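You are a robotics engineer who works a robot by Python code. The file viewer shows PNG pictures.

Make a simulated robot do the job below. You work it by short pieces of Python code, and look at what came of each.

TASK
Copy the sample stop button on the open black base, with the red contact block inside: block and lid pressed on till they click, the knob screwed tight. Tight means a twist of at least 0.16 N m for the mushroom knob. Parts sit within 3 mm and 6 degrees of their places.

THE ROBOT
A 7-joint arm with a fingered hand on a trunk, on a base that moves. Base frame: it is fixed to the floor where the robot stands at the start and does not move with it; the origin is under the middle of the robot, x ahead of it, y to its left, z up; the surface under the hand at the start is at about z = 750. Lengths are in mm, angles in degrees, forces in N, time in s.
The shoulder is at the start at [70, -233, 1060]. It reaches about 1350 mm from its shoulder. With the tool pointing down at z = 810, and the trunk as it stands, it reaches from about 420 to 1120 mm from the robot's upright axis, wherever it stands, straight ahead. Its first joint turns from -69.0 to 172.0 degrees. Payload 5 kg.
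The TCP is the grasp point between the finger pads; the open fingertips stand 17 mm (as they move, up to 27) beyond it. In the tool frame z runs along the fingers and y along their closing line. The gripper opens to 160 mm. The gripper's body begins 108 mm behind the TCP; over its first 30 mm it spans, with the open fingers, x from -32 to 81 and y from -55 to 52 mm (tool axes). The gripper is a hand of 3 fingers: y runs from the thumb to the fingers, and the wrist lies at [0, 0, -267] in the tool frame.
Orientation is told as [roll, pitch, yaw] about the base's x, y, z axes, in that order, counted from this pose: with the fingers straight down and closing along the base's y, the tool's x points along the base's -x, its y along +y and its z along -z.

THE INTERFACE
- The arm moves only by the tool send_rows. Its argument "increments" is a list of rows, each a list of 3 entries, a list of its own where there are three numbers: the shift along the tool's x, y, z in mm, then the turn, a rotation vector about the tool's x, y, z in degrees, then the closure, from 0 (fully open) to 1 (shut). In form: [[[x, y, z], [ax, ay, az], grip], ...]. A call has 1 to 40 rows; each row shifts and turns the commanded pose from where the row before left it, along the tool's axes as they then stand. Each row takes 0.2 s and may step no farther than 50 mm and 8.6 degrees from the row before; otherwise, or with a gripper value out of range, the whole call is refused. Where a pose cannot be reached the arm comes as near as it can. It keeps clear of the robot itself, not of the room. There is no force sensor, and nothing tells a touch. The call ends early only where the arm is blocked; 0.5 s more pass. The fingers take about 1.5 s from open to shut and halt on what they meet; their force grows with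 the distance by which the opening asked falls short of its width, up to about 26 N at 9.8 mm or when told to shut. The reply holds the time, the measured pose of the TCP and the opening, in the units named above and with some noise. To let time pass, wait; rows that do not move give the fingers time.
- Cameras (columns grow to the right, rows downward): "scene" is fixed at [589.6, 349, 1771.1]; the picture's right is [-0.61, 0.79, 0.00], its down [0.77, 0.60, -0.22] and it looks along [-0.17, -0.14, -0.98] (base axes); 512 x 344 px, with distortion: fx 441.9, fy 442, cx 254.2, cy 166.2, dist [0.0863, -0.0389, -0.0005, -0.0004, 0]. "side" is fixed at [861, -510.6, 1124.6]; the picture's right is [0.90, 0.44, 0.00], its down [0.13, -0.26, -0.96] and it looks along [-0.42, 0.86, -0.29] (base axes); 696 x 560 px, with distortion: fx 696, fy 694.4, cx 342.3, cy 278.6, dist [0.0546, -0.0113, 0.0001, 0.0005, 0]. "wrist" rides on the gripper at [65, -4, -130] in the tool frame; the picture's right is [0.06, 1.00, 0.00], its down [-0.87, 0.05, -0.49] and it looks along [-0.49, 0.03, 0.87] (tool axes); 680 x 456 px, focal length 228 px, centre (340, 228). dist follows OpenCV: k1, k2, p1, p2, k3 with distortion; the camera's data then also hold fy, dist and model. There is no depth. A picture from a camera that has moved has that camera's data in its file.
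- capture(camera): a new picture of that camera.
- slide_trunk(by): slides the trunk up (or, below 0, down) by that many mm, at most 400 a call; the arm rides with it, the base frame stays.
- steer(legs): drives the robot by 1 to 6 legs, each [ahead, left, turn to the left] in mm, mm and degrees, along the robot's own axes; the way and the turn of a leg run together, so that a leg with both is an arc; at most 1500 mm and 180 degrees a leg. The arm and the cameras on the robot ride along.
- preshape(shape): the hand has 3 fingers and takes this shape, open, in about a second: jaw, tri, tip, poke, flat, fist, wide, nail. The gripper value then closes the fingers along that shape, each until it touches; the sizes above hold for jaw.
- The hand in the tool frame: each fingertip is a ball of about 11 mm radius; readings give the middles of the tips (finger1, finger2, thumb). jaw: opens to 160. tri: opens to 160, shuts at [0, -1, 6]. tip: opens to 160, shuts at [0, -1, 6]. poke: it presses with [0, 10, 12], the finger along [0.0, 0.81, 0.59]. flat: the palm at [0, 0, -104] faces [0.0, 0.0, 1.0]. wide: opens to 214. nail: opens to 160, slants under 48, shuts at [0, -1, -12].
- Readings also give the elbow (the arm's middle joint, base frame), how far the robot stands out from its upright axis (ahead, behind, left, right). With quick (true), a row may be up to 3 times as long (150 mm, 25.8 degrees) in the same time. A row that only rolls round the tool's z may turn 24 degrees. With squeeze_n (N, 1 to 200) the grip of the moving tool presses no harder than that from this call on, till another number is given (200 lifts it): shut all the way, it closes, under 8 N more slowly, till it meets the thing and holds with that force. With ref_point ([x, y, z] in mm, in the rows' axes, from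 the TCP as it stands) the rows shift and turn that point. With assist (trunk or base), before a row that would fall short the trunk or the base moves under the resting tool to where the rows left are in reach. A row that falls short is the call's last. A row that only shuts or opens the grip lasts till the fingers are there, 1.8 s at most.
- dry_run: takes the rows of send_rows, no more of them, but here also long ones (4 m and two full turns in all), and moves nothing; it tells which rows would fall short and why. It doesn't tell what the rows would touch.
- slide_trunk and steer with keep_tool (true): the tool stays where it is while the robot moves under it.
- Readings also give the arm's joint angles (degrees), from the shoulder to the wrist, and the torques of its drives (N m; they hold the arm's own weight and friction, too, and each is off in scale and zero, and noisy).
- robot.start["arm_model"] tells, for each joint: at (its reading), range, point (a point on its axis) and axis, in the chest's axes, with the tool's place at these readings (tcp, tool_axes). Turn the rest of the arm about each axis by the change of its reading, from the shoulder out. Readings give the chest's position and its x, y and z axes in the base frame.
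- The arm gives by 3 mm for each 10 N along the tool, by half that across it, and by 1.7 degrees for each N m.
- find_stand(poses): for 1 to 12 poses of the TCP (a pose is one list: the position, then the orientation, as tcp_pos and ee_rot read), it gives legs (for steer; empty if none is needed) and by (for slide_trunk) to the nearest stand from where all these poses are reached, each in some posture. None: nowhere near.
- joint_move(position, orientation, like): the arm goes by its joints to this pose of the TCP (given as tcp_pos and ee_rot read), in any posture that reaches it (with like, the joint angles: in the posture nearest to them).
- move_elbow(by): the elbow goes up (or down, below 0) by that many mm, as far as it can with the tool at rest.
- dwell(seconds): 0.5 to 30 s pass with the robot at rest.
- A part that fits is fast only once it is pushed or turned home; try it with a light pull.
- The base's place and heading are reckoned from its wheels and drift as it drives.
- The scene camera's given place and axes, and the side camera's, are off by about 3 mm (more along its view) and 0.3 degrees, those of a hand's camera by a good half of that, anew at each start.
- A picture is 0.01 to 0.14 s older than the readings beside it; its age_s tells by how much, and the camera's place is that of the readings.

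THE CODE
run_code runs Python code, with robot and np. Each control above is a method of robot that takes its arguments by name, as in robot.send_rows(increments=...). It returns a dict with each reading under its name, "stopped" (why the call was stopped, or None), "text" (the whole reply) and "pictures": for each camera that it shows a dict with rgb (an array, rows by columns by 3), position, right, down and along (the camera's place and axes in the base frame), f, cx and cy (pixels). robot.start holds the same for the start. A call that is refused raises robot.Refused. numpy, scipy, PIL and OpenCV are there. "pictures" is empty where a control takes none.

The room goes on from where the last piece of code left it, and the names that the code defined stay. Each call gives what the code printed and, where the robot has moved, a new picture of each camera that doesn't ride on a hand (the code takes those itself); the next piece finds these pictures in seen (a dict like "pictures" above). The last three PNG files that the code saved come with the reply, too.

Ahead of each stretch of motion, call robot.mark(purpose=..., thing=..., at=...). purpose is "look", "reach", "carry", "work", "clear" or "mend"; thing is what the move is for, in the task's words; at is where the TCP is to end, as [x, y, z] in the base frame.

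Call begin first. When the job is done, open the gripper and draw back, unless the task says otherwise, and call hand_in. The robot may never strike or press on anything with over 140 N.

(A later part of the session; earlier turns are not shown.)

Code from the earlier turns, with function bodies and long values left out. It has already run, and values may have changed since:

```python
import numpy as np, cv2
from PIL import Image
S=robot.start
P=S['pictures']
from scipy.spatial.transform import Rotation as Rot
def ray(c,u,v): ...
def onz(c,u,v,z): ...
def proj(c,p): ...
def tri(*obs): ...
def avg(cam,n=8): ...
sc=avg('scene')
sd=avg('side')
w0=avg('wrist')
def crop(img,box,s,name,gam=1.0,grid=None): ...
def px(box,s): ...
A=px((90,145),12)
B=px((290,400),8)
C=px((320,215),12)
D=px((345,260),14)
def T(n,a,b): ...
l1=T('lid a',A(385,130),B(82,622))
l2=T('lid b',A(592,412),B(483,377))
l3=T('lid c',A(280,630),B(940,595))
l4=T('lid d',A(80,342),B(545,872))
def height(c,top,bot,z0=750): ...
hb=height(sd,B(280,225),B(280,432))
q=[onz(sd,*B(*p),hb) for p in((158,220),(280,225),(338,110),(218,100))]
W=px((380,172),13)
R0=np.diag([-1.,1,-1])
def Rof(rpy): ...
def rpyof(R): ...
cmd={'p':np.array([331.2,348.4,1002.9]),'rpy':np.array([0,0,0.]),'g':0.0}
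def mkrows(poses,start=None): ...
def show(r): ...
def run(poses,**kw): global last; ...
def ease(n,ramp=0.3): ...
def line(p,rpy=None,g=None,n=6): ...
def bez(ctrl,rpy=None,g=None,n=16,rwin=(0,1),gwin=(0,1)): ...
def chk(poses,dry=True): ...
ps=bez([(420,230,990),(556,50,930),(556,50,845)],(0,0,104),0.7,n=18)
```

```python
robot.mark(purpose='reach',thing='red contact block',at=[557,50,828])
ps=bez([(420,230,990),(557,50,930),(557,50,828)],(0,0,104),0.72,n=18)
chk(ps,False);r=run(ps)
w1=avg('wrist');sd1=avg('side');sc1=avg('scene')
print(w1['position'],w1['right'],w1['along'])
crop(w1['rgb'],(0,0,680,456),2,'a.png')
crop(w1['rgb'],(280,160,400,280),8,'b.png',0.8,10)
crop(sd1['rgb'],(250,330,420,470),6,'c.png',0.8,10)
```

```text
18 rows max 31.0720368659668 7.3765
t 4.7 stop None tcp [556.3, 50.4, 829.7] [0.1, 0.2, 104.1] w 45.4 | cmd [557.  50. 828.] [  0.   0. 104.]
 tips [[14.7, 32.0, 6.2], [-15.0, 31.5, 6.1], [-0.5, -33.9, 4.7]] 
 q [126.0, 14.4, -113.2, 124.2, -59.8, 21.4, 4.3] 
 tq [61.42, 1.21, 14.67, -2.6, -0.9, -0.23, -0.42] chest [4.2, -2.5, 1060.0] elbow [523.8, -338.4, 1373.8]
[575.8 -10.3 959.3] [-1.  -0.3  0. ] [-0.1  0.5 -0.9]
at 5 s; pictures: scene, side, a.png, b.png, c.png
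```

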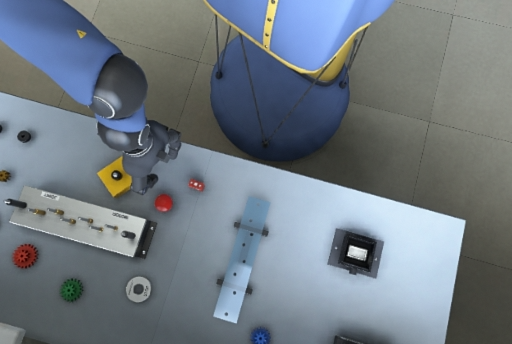

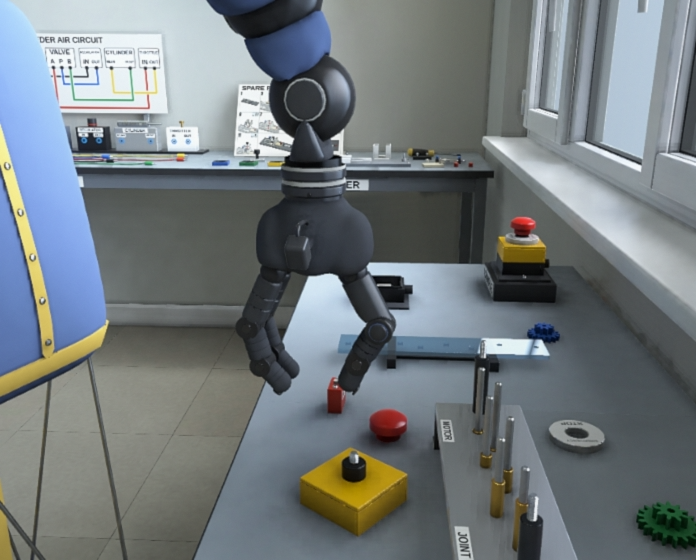

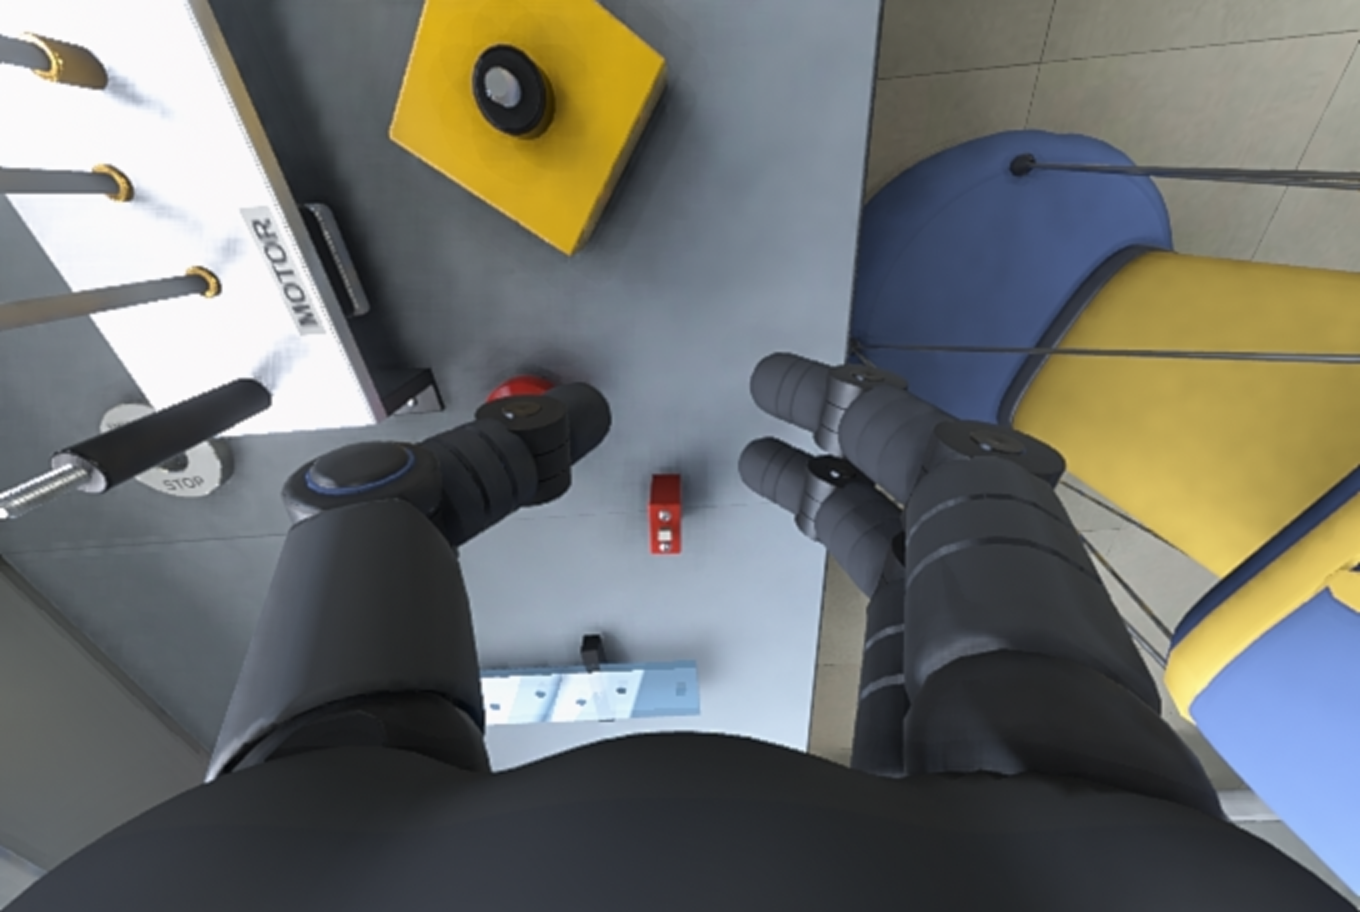

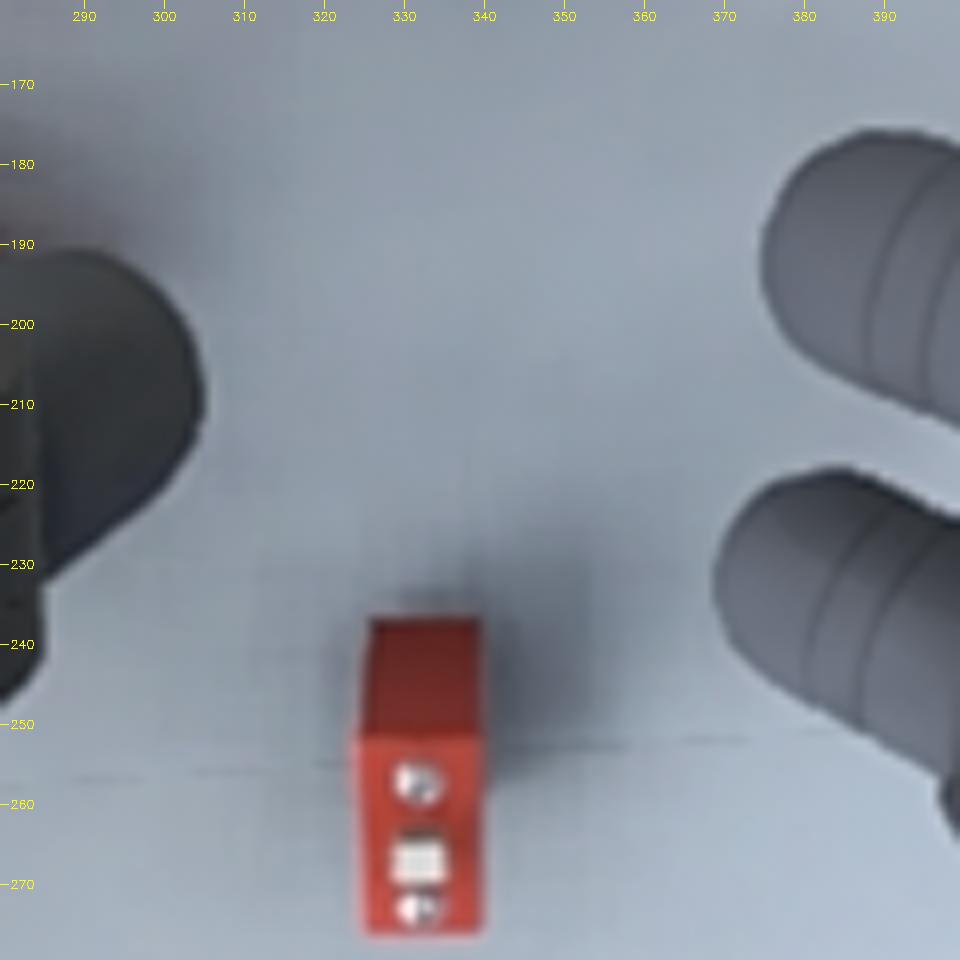

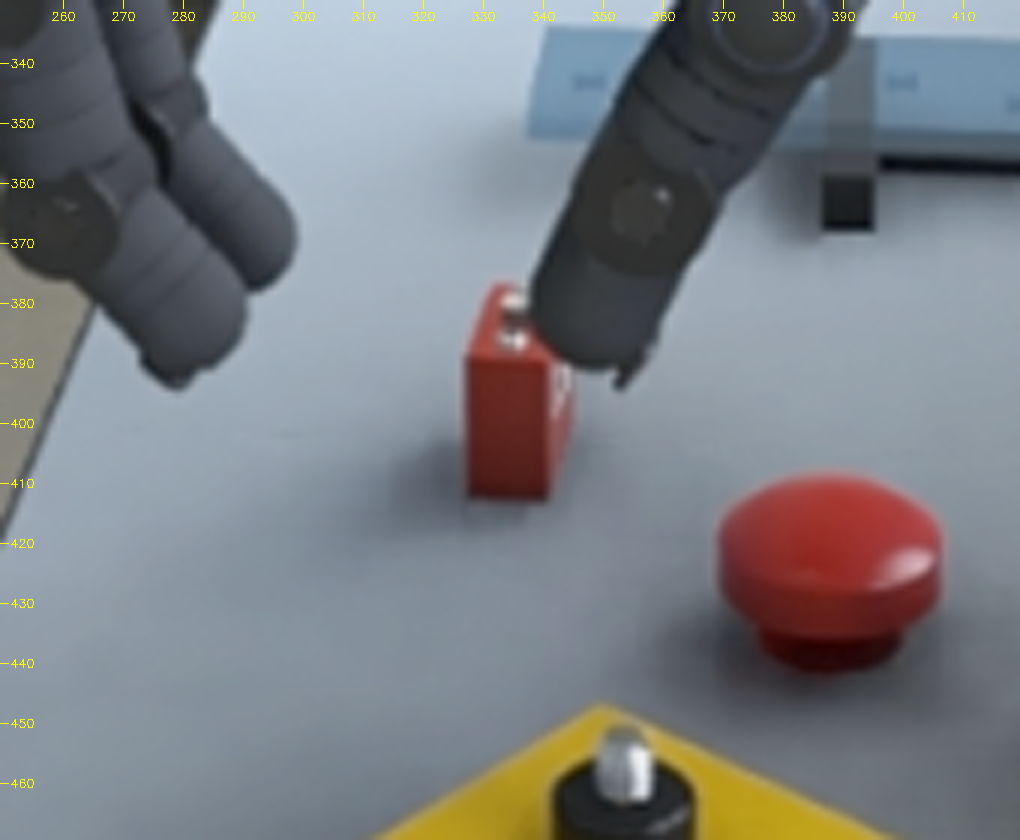

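```python
W=px((280,160),8); Sd=px((250,330),6)
for z in (750,): 
    a=onz(w1,*W(370,619),z);b=onz(w1,*W(482,616),z);print('bottom',a,b,np.linalg.norm(a-b))
print('h',height(w1,W(357,737),W(370,619)),height(w1,W(484,735),W(482,616)))
for z in(778,779,780):
    q=np.array([onz(w1,*W(*p),z) for p in((357,737),(484,735),(483,935),(366,936))]);print(z,q,q.mean(0),[round(np.linalg.norm(q[i]-q[i-1]),1) for i in range(4)])
    d=q[2]+q[3]-q[0]-q[1];print(np.degrees(np.arctan2(d[1],d[0])))
print('side bottom',onz(sd1,*Sd(468,498),750),onz(sd1,*Sd(548,500),750))
# lid by wrist
W2=px((0,0),2)
for p,s_ in(((665,62),B(82,622)),((570,254),B(483,377)),((390,135),B(940,595))):
    print(tri((w1,*W2(*p)),(sd,*s_)),onz(w1,*W2(*p),776))
d=np.abs(sc1['rgb'].astype(int)-sc['rgb']).max(2).clip(0,60)*4
crop(np.dstack([d]*3).astype(np.uint8),(0,0,512,344),2,'a.png')
crop(sc1['rgb'],(175,165,215,205),16,'b.png',0.8,10)
crop(w1['rgb'],(185,0,345,140),6,'c.png',0.8,10)
```

```text
bottom [551.4 116.6 750. ] [537.2 111.6 750. ] 15.057251374795
h 777.380517774453 777.6169321224354
778 [[551.6 116.2 778. ]
 [537.  111.2 778. ]
 [527.6 141.2 778. ]
 [542.  146.  778. ]] [539.5 128.7 778. ] [np.float64(31.3), np.float64(15.4), np.float64(31.4), np.float64(15.1)]
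107.65016772572305
779 [[551.7 115.5 779. ]
 [537.2 110.6 779. ]
 [527.9 140.4 779. ]
 [542.1 145.1 779. ]] [539.7 127.9 779. ] [np.float64(31.1), np.float64(15.3), np.float64(31.3), np.float64(15.0)]
107.65016772572282
780 [[551.8 114.8 780. ]
 [537.5 109.9 780. ]
 [528.1 139.6 780. ]
 [542.3 144.3 780. ]] [539.9 127.1 780. ] [np.float64(31.0), np.float64(15.2), np.float64(31.1), np.float64(15.0)]
107.65016772572277
side bottom [532.8 115.  750. ] [546.6 120.9 750. ]
(array([590.6, -45.3, 776.6]), [1.5, 1.5]) [591.9 -44.6 776. ]
(array([608.5,  17.5, 778.5]), [0.7, 0.7]) [609.6  18.3 776. ]
(array([672.2,   0.6, 777.1]), [0.2, 0.2]) [673.    0.7 776. ]
at 5 s; pictures: a.png, b.png, c.png
```

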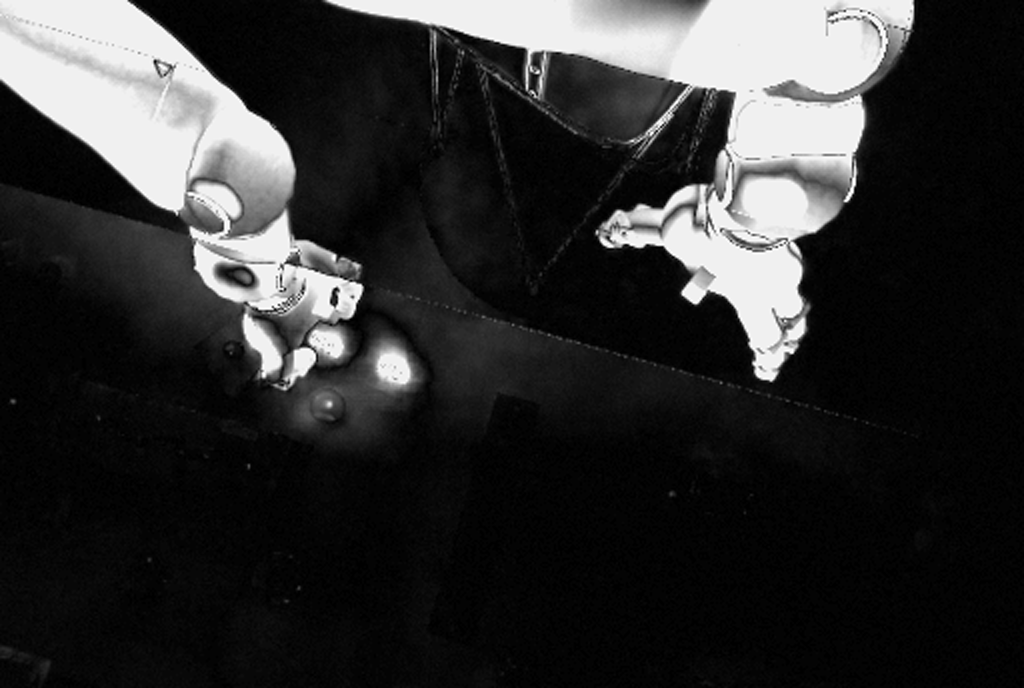

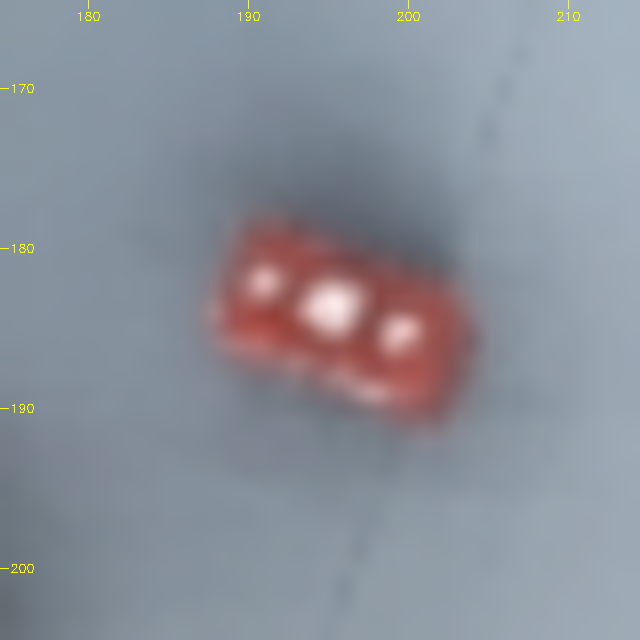

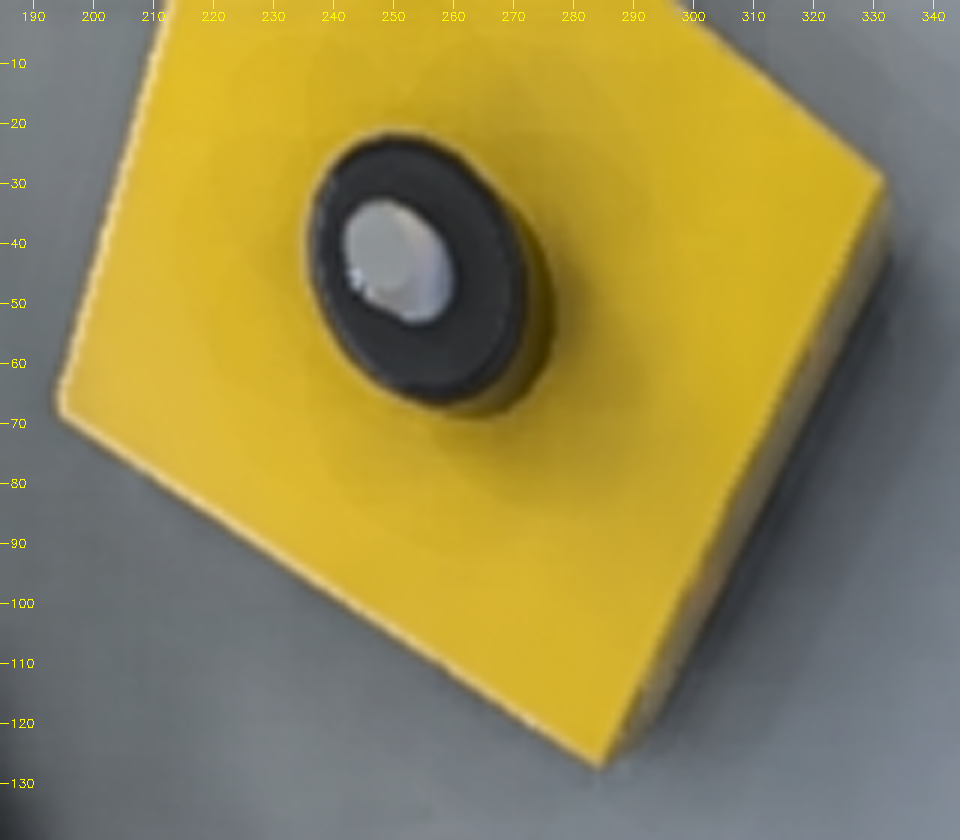

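```python
np.set_printoptions(precision=2,suppress=True)
def toolcam(c):
    # nominal tool frame from the camera's reported pose
    Rc=np.stack([c['right'],c['down'],c['along']],1); U,_,V=np.linalg.svd(Rc);Rc=U@V
    Rt=Rc@Rtc.T; return c['position']-Rt@ptc,Rt
R1=Rof(r['ee_rot']);p1=np.array(r['tcp_pos'])
Rs=Rof(S['ee_rot']);ps_=np.array(S['tcp_pos'])
for c,R,p in((w1,R1,p1),(w0,Rs,ps_),(P['wrist'],Rs,ps_)):
    print(R.T@(c['position']-p),(R.T@np.stack([c['right'],c['down'],c['along']],1)).T.round(4).tolist())
pos=np.array([robot.capture(camera='wrist')['pictures']['wrist']['position'] for i in range(6)]);print(pos)
print(robot.capture(camera='wrist').keys())
def overlay(c,box,s,name,circles=(),polys=(),gam=0.8):
    im=crop(c['rgb'],box,s,None,gam,10)
    f=lambda uv:((uv-np.array(box[:2])+.5)*s)
    for cen,rad in circles:
        d=cen-c['position'];D_=np.linalg.norm(d);d=d/D_
        a=np.cross(d,[0.3,0.5,0.8]);a/=np.linalg.norm(a);b=np.cross(d,a);t=np.linspace(0,2*np.pi,60)[:,None]
        pts=cen-d*rad*rad/D_+rad*np.sqrt(1-(rad/D_)**2)*(np.cos(t)*a+np.sin(t)*b)
        cv2.polylines(im,[(f(proj(c,pts))*16).astype(np.int32)],True,(0,255,0),1,cv2.LINE_AA,4)
    for pl in polys:
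        cv2.polylines(im,[(f(proj(c,pl))*16).astype(np.int32)],True,(0,255,255),1,cv2.LINE_AA,4)
    Image.fromarray(im).save(name)
tips=[p1+R1@np.array(t) for t in r['fingertips']]
overlay(w1,(260,165,420,265),8,'a.png',[(t,10.5) for t in tips])
overlay(sd1,(250,340,380,410),9,'b.png',[(t,10.5) for t in tips])
```

```text
[  64.07   -3.9  -129.38] [[0.0626, 0.998, 0.0019], [-0.8689, 0.0552, -0.492], [-0.4912, 0.0292, 0.8705]]
[  65.67   -4.7  -130.41] [[0.064, 0.9979, -0.001], [-0.8701, 0.0552, -0.4899], [-0.4889, 0.0323, 0.8718]]
[  65.67   -4.7  -130.41] [[0.064, 0.9979, -0.001], [-0.8701, 0.0552, -0.4899], [-0.4889, 0.0323, 0.8718]]
[[575.8 -10.3 959.3]
 [575.8 -10.3 959.3]
 [575.8 -10.3 959.3]
 [575.8 -10.3 959.3]
 [575.8 -10.3 959.3]
 [575.8 -10.3 959.3]]
dict_keys(['stopped', 'text', 'taken', 'pictures'])
at 5 s; pictures: a.png, b.png
```

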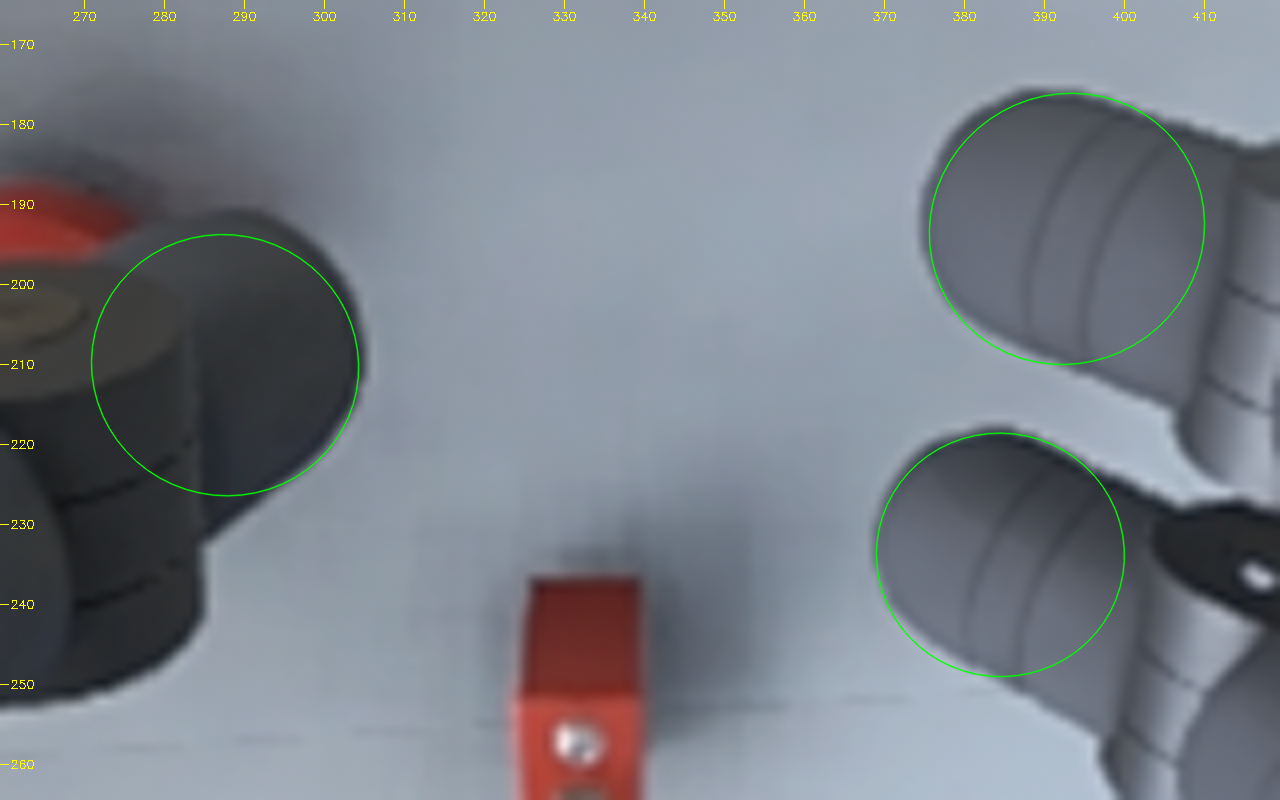

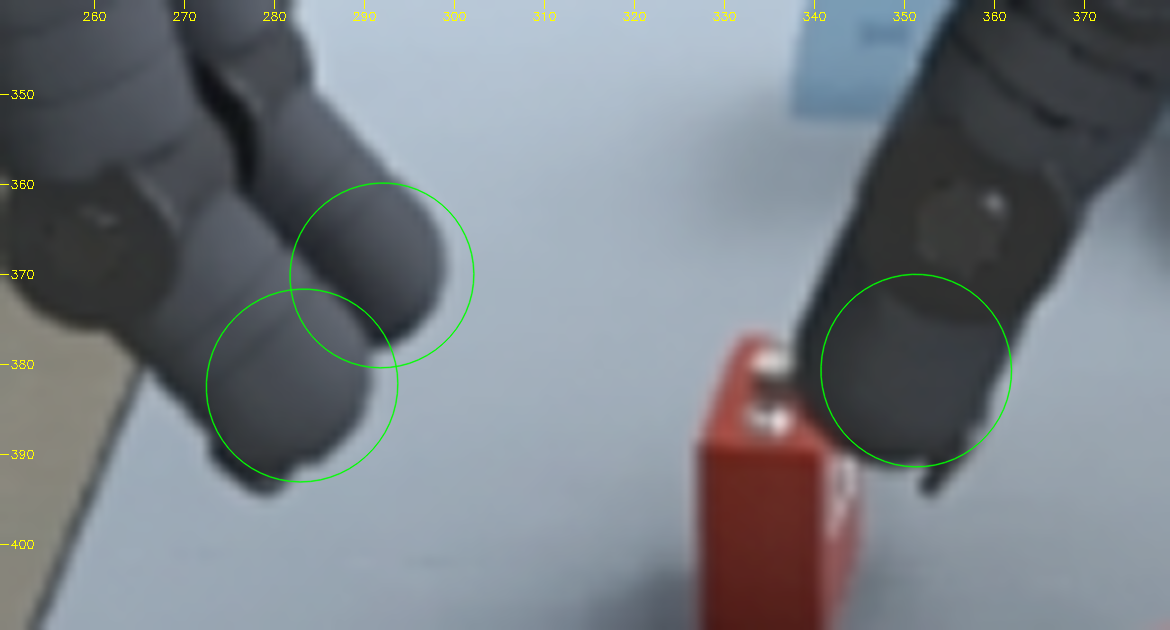

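```python
ptc=np.array([65,-4.2,-130.]);Rtc=np.array([[0.0633,0.998,0.0004],[-0.8695,0.0552,-0.491],[-0.490,0.0308,0.8712]]).T
U,_,V=np.linalg.svd(Rtc);Rtc=U@V
LOG=[]
def look(n=6):
    w=avg('wrist',n);p,R=toolcam(w);print('cam-tcp',p,rpyof(R),'err',p-cmd['p'],rpyof(R)-cmd['rpy'])
    LOG.append((w,last,{k:np.copy(v) for k,v in cmd.items()}));return w
robot.mark(purpose='reach',thing='red contact block',at=[540,128.3,778])
ps=bez([(545,112,830),(540,128.3,825),(540,128.3,778)],(0,0,108),0.78,n=8)
chk(ps,False);r=run(ps)
w2=look();sd2=avg('side')
crop(w2['rgb'],(280,160,400,260),9,'a.png',0.8,10)
crop(sd2['rgb'],(280,340,400,430),9,'b.png',0.8,10)
```

```text
8 rows max 17.998623336244357 0.6343
t 6.6 stop None tcp [538.2, 129.3, 777.8] [0.1, 0.1, 107.7] w 37.1 | cmd [540.  128.3 778. ] [  0.   0. 108.]
 tips [[15.9, 27.7, 6.7], [-14.4, 28.5, 5.7], [0.2, -30.0, 5.2]] 
 q [121.5, 5.3, -112.6, 120.4, -58.1, 17.7, 6.0] 
 tq [64.57, 4.86, 16.1, -1.42, -0.72, -0.29, -0.38] chest [5.5, -1.8, 1057.9] elbow [553.6, -253.8, 1339.1]
cam-tcp [539.04 129.   777.29] [  0.13   0.02 107.72] err [-0.96  0.7  -0.71] [ 0.13  0.02 -0.28]
at 7 s; pictures: scene, side, a.png, b.png
```

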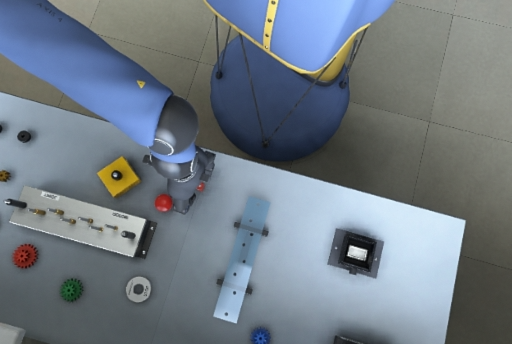

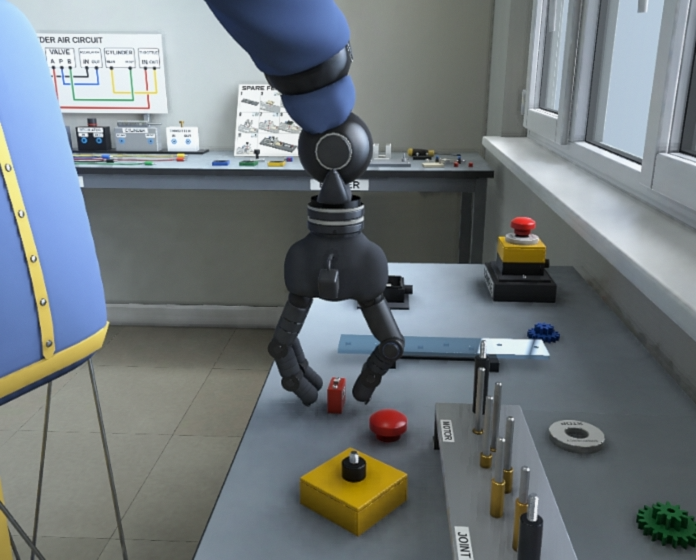

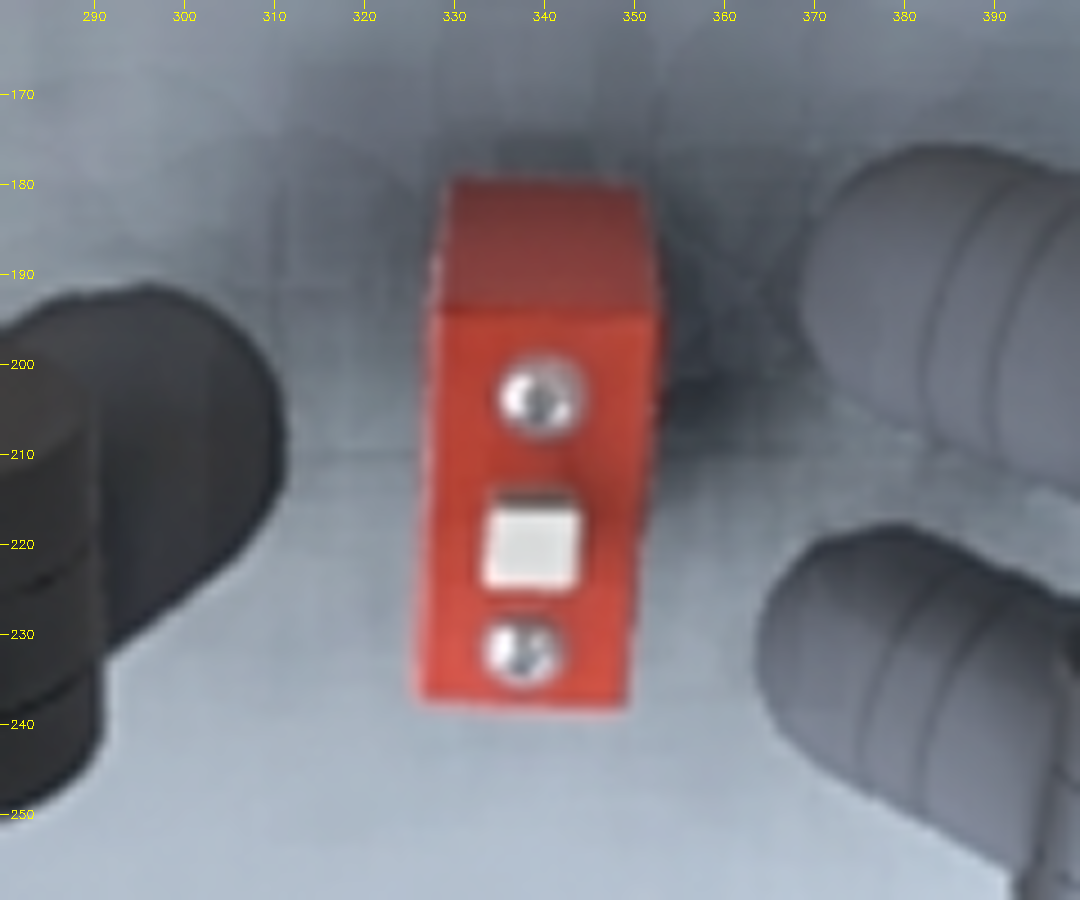

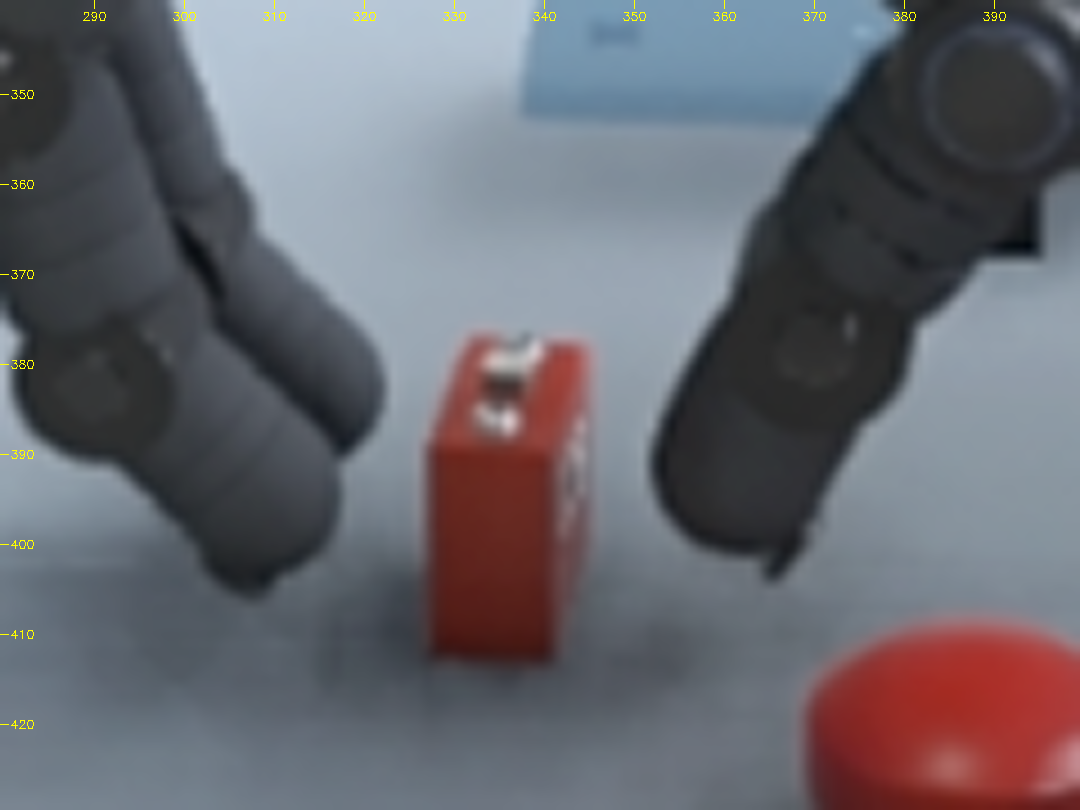

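```python
W1=px((280,160),8);W2=px((280,160),9)
a=[(357,737),(484,735),(483,935),(366,936),(370,619),(482,616)]
b=[(433,313),(660,315),(628,711),(418,700),(447,178),(642,184)]
Q=[]
for x,y in zip(a,b):
    p,e=tri((w1,*W1(*x)),(w2,*W2(*y)));Q.append(p);print(p,e)
Q=np.array(Q);pt,Rt=toolcam(w2)
print('tool',((Q-pt)@Rt))
print(((Q[:4].mean(0)-pt)@Rt))
print(height(w2,W2(433,313),W2(447,178)),height(w2,W2(660,315),W2(642,184)))
```

```text
[551.27 118.55 774.64] [0.2, 0.2]
[536.86 112.65 775.86] [0.3, 0.3]
[527.36 142.04 777.03] [0.0, 0.0]
[542.07 146.76 777.11] [0.3, 0.3]
[551.65 117.08 749.3 ] [0.4, 0.4]
[537.28 111.98 749.31] [0.2, 0.2]
tool [[ 13.68  -8.47   2.64]
 [ 14.91   7.05   1.45]
 [-15.97   7.16   0.27]
 [-15.99  -8.28   0.15]
 [ 15.19  -8.45  27.98]
 [ 15.67   6.79  28.  ]]
[-0.84 -0.64  1.13]
779.1735812801105 778.3568014579066
at 7 s; pictures: none, as the robot has not moved
```

```python
robot.mark(purpose='reach',thing='red contact block',at=[540,128.3,778])
r=run([(cmd['p'],cmd['rpy'],1.0)],squeeze_n=20)
w3=look();sd3=avg('side')
crop(w3['rgb'],(280,160,400,260),9,'a.png',0.8,10)
crop(sd3['rgb'],(280,340,400,430),9,'b.png',0.8,10)
```

```text
t 8.1 stop None tcp [538.1, 129.3, 778.3] [0.0, 0.1, 107.8] w 15.5 | cmd [540.  128.3 778. ] [  0.   0. 108.]
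 tips [[15.6, 18.6, 6.0], [-14.6, 19.4, 6.1], [-0.2, -14.0, 3.9]] 
 q [121.6, 5.3, -112.6, 120.4, -58.1, 17.7, 6.0] 
 tq [62.61, 4.25, 14.73, -2.27, -0.68, -0.28, -0.39] chest [5.3, -1.9, 1057.9] elbow [553.6, -253.8, 1339.1]
cam-tcp [538.92 129.01 777.82] [  0.08  -0.02 107.72] err [-1.08  0.71 -0.18] [ 0.08 -0.02 -0.28]
at 8 s; pictures: scene, side, a.png, b.png
```

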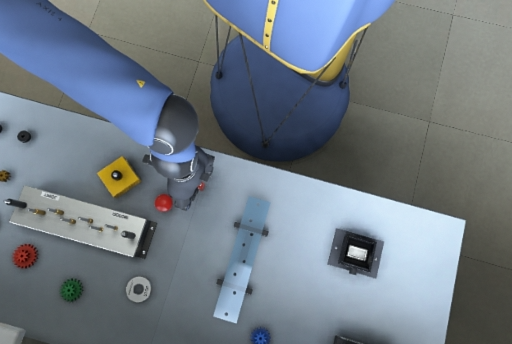

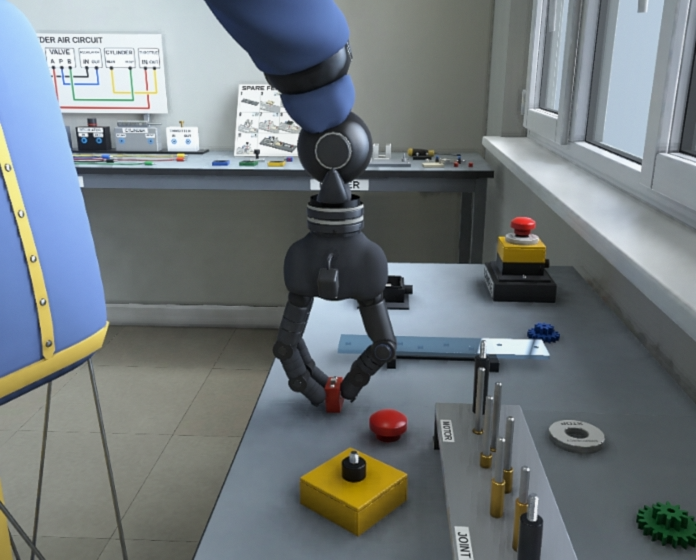

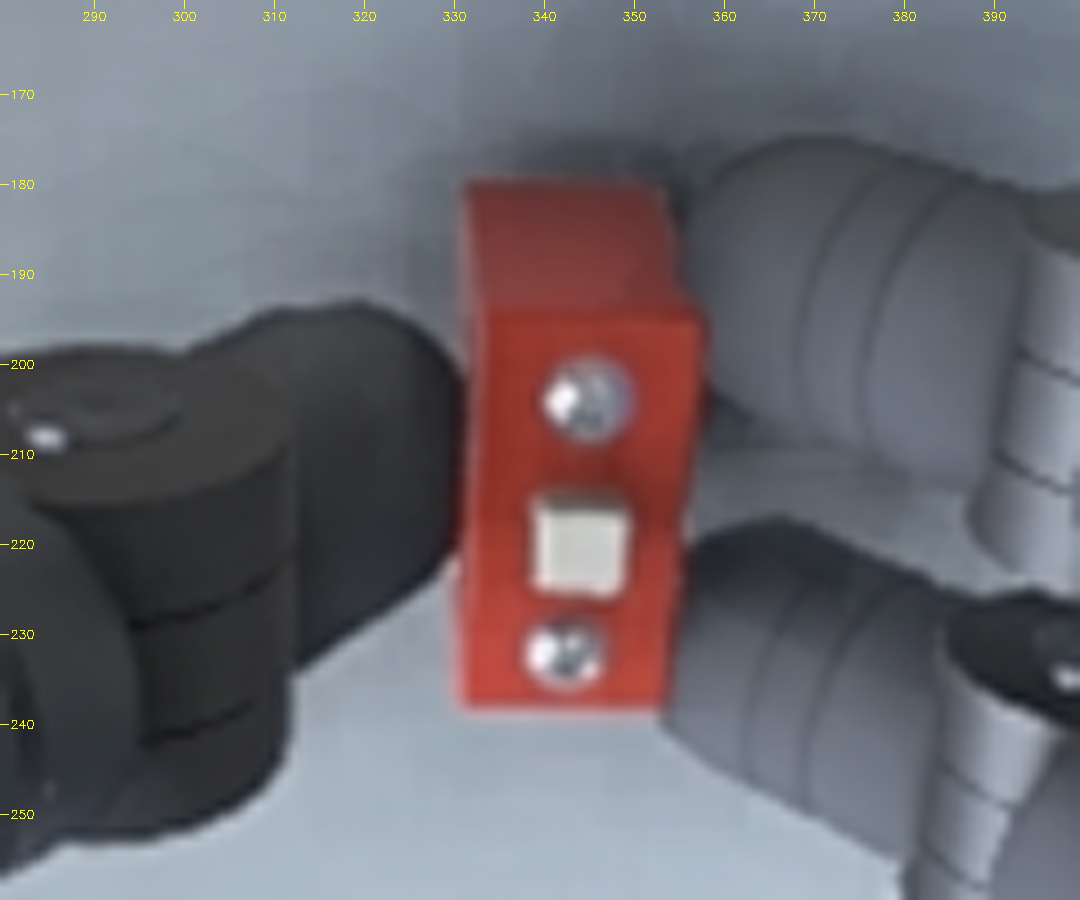

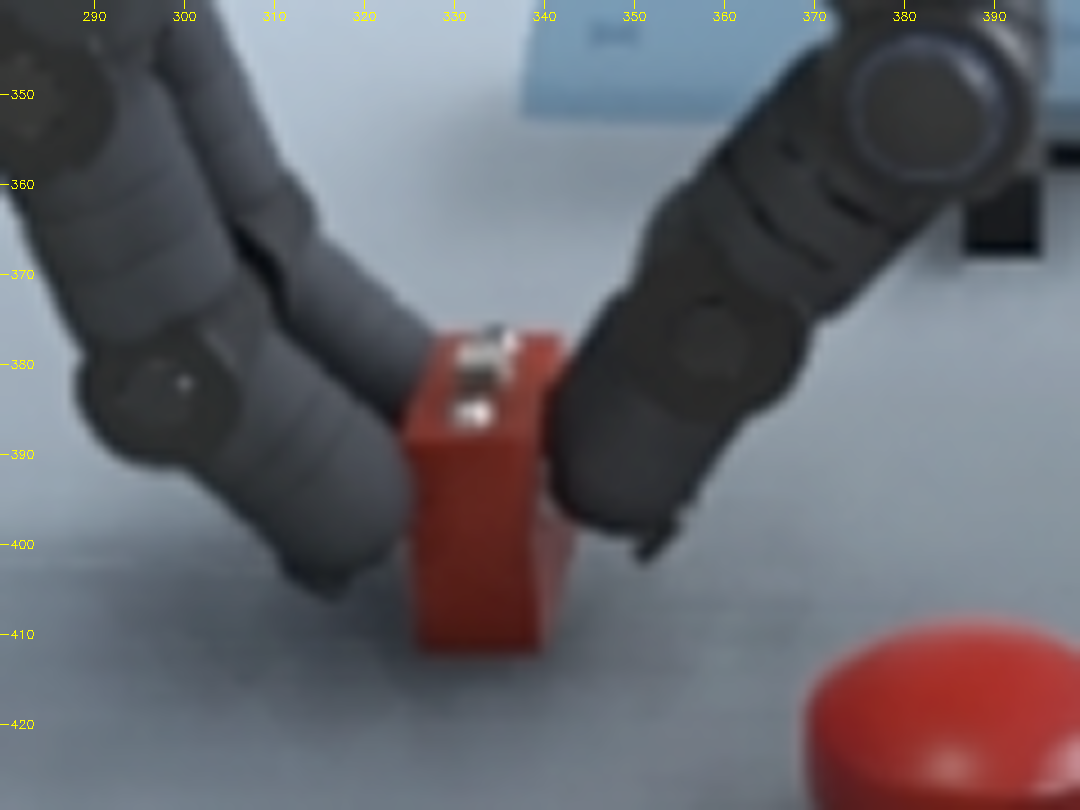

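```python
ux=np.array([np.cos(np.radians(112.6)),np.sin(np.radians(112.6)),0]);uy=np.array([ux[1],-ux[0],0])
Bc=np.array([432.5,505,0.])
tgt=Bc-85*ux+[0,0,838]
robot.mark(purpose='carry',thing='red contact block',at=[432.5,505,790])
ps=bez([(540,128.3,860),(520,230,860),tgt],(0,0,112.6),n=13)
chk(ps,False);r=run(ps)
w4=look();sd4=avg('side')
crop(w4['rgb'],(0,0,680,456),2,'a.png')
crop(w4['rgb'],(275,165,405,335),6,'b.png',0.6,10)
crop(sd4['rgb'],(340,220,440,320),9,'c.png',0.6,10)
```

```text
13 rows max 33.944754454849125 0.451
t 11.8 stop None tcp [463.8, 425.8, 839.1] [0.0, 0.0, 112.5] w 14.7 | cmd [465.17 426.53 838.  ] [  0.    0.  112.6]
 tips [[14.7, 18.2, 4.9], [-14.9, 18.3, 5.4], [0.0, -13.9, 4.1]] 
 q [124.1, -21.8, -100.7, 93.5, -63.4, 29.6, 7.0] 
 tq [53.35, 16.82, 16.05, -4.12, -0.71, -0.24, -0.47] chest [4.1, 1.3, 1056.1] elbow [493.6, 10.6, 1337.9]
cam-tcp [462.85 426.76 839.91] [  0.06  -0.   112.37] err [-2.32  0.23  1.91] [ 0.06 -0.   -0.23]
at 12 s; pictures: scene, side, a.png, b.png, c.png
```

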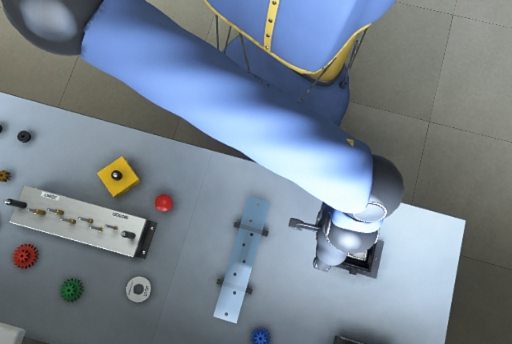

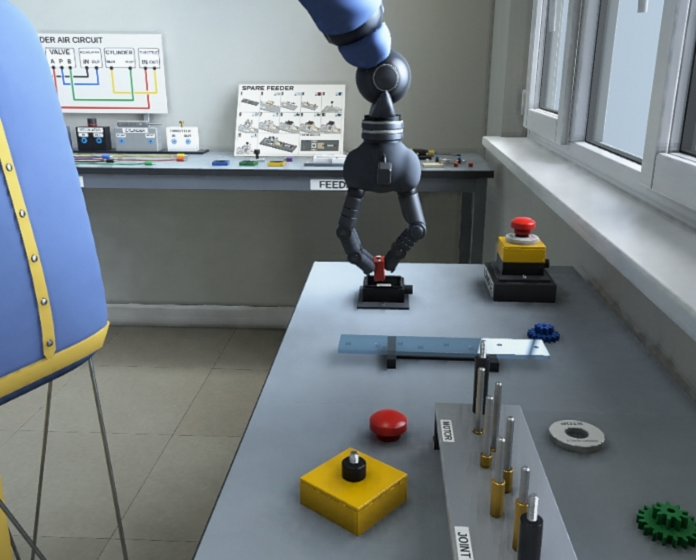

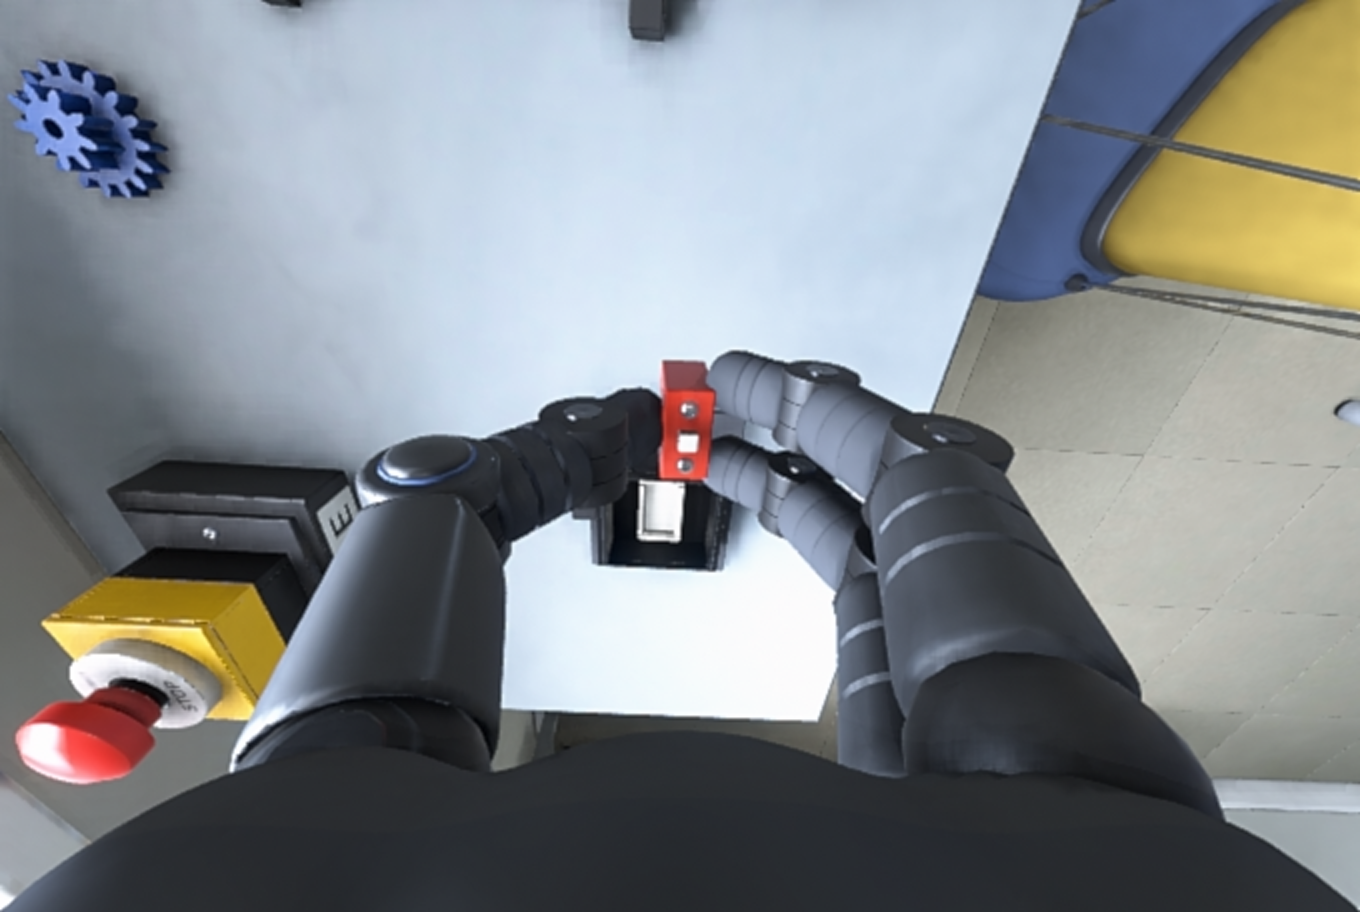

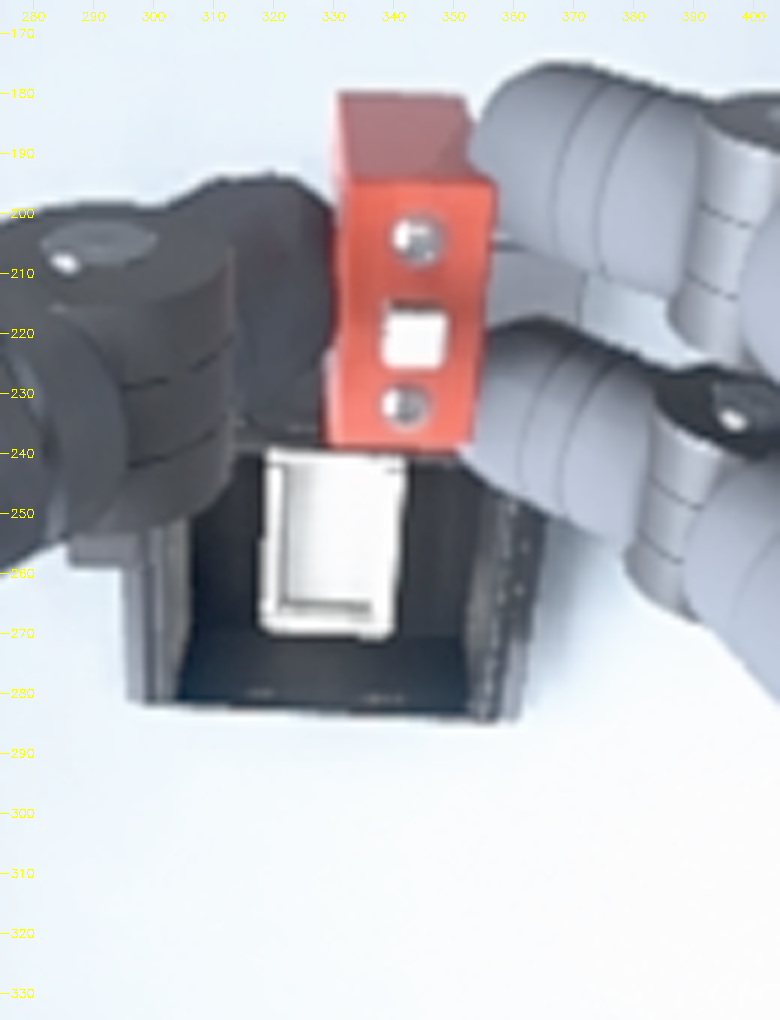

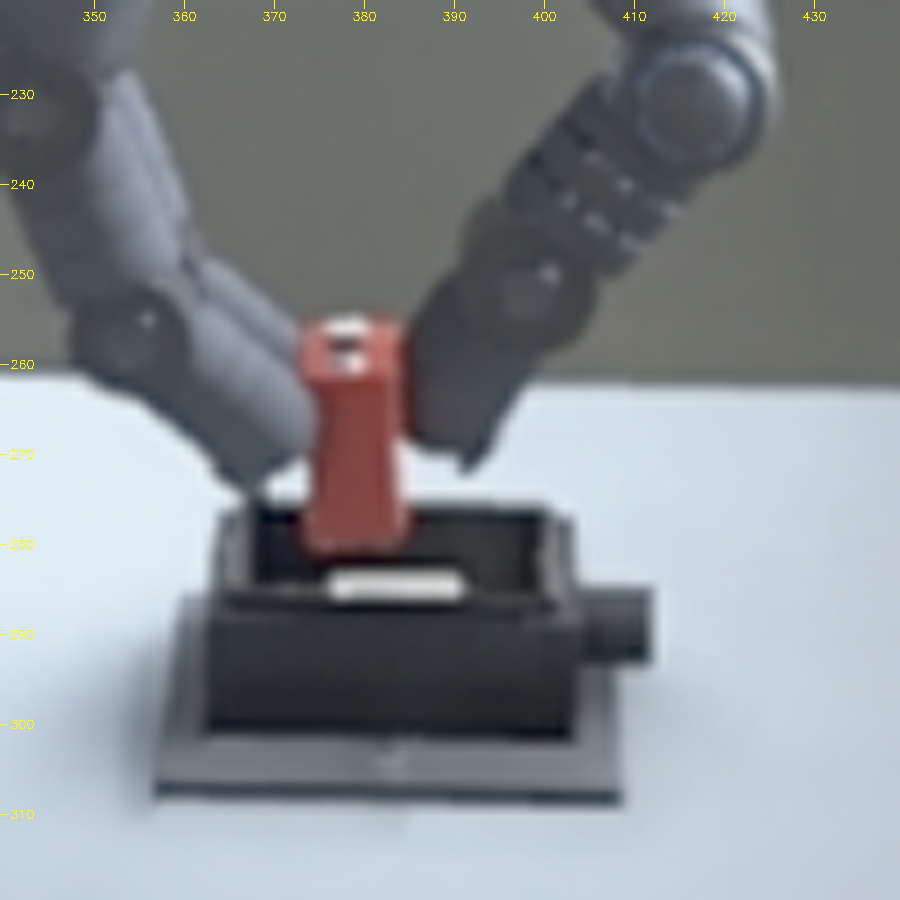

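```python
w4=avg('wrist',16)
crop(w4['rgb'],(290,228,370,292),15,'a.png',0.45,10)
crop(w4['rgb'],(310,232,350,278),22,'b.png',2.5,10)
crop(w4['rgb'],(318,172,368,246),14,'c.png',0.9,10)
```

```text
at 12 s; pictures: a.png, b.png, c.png
```

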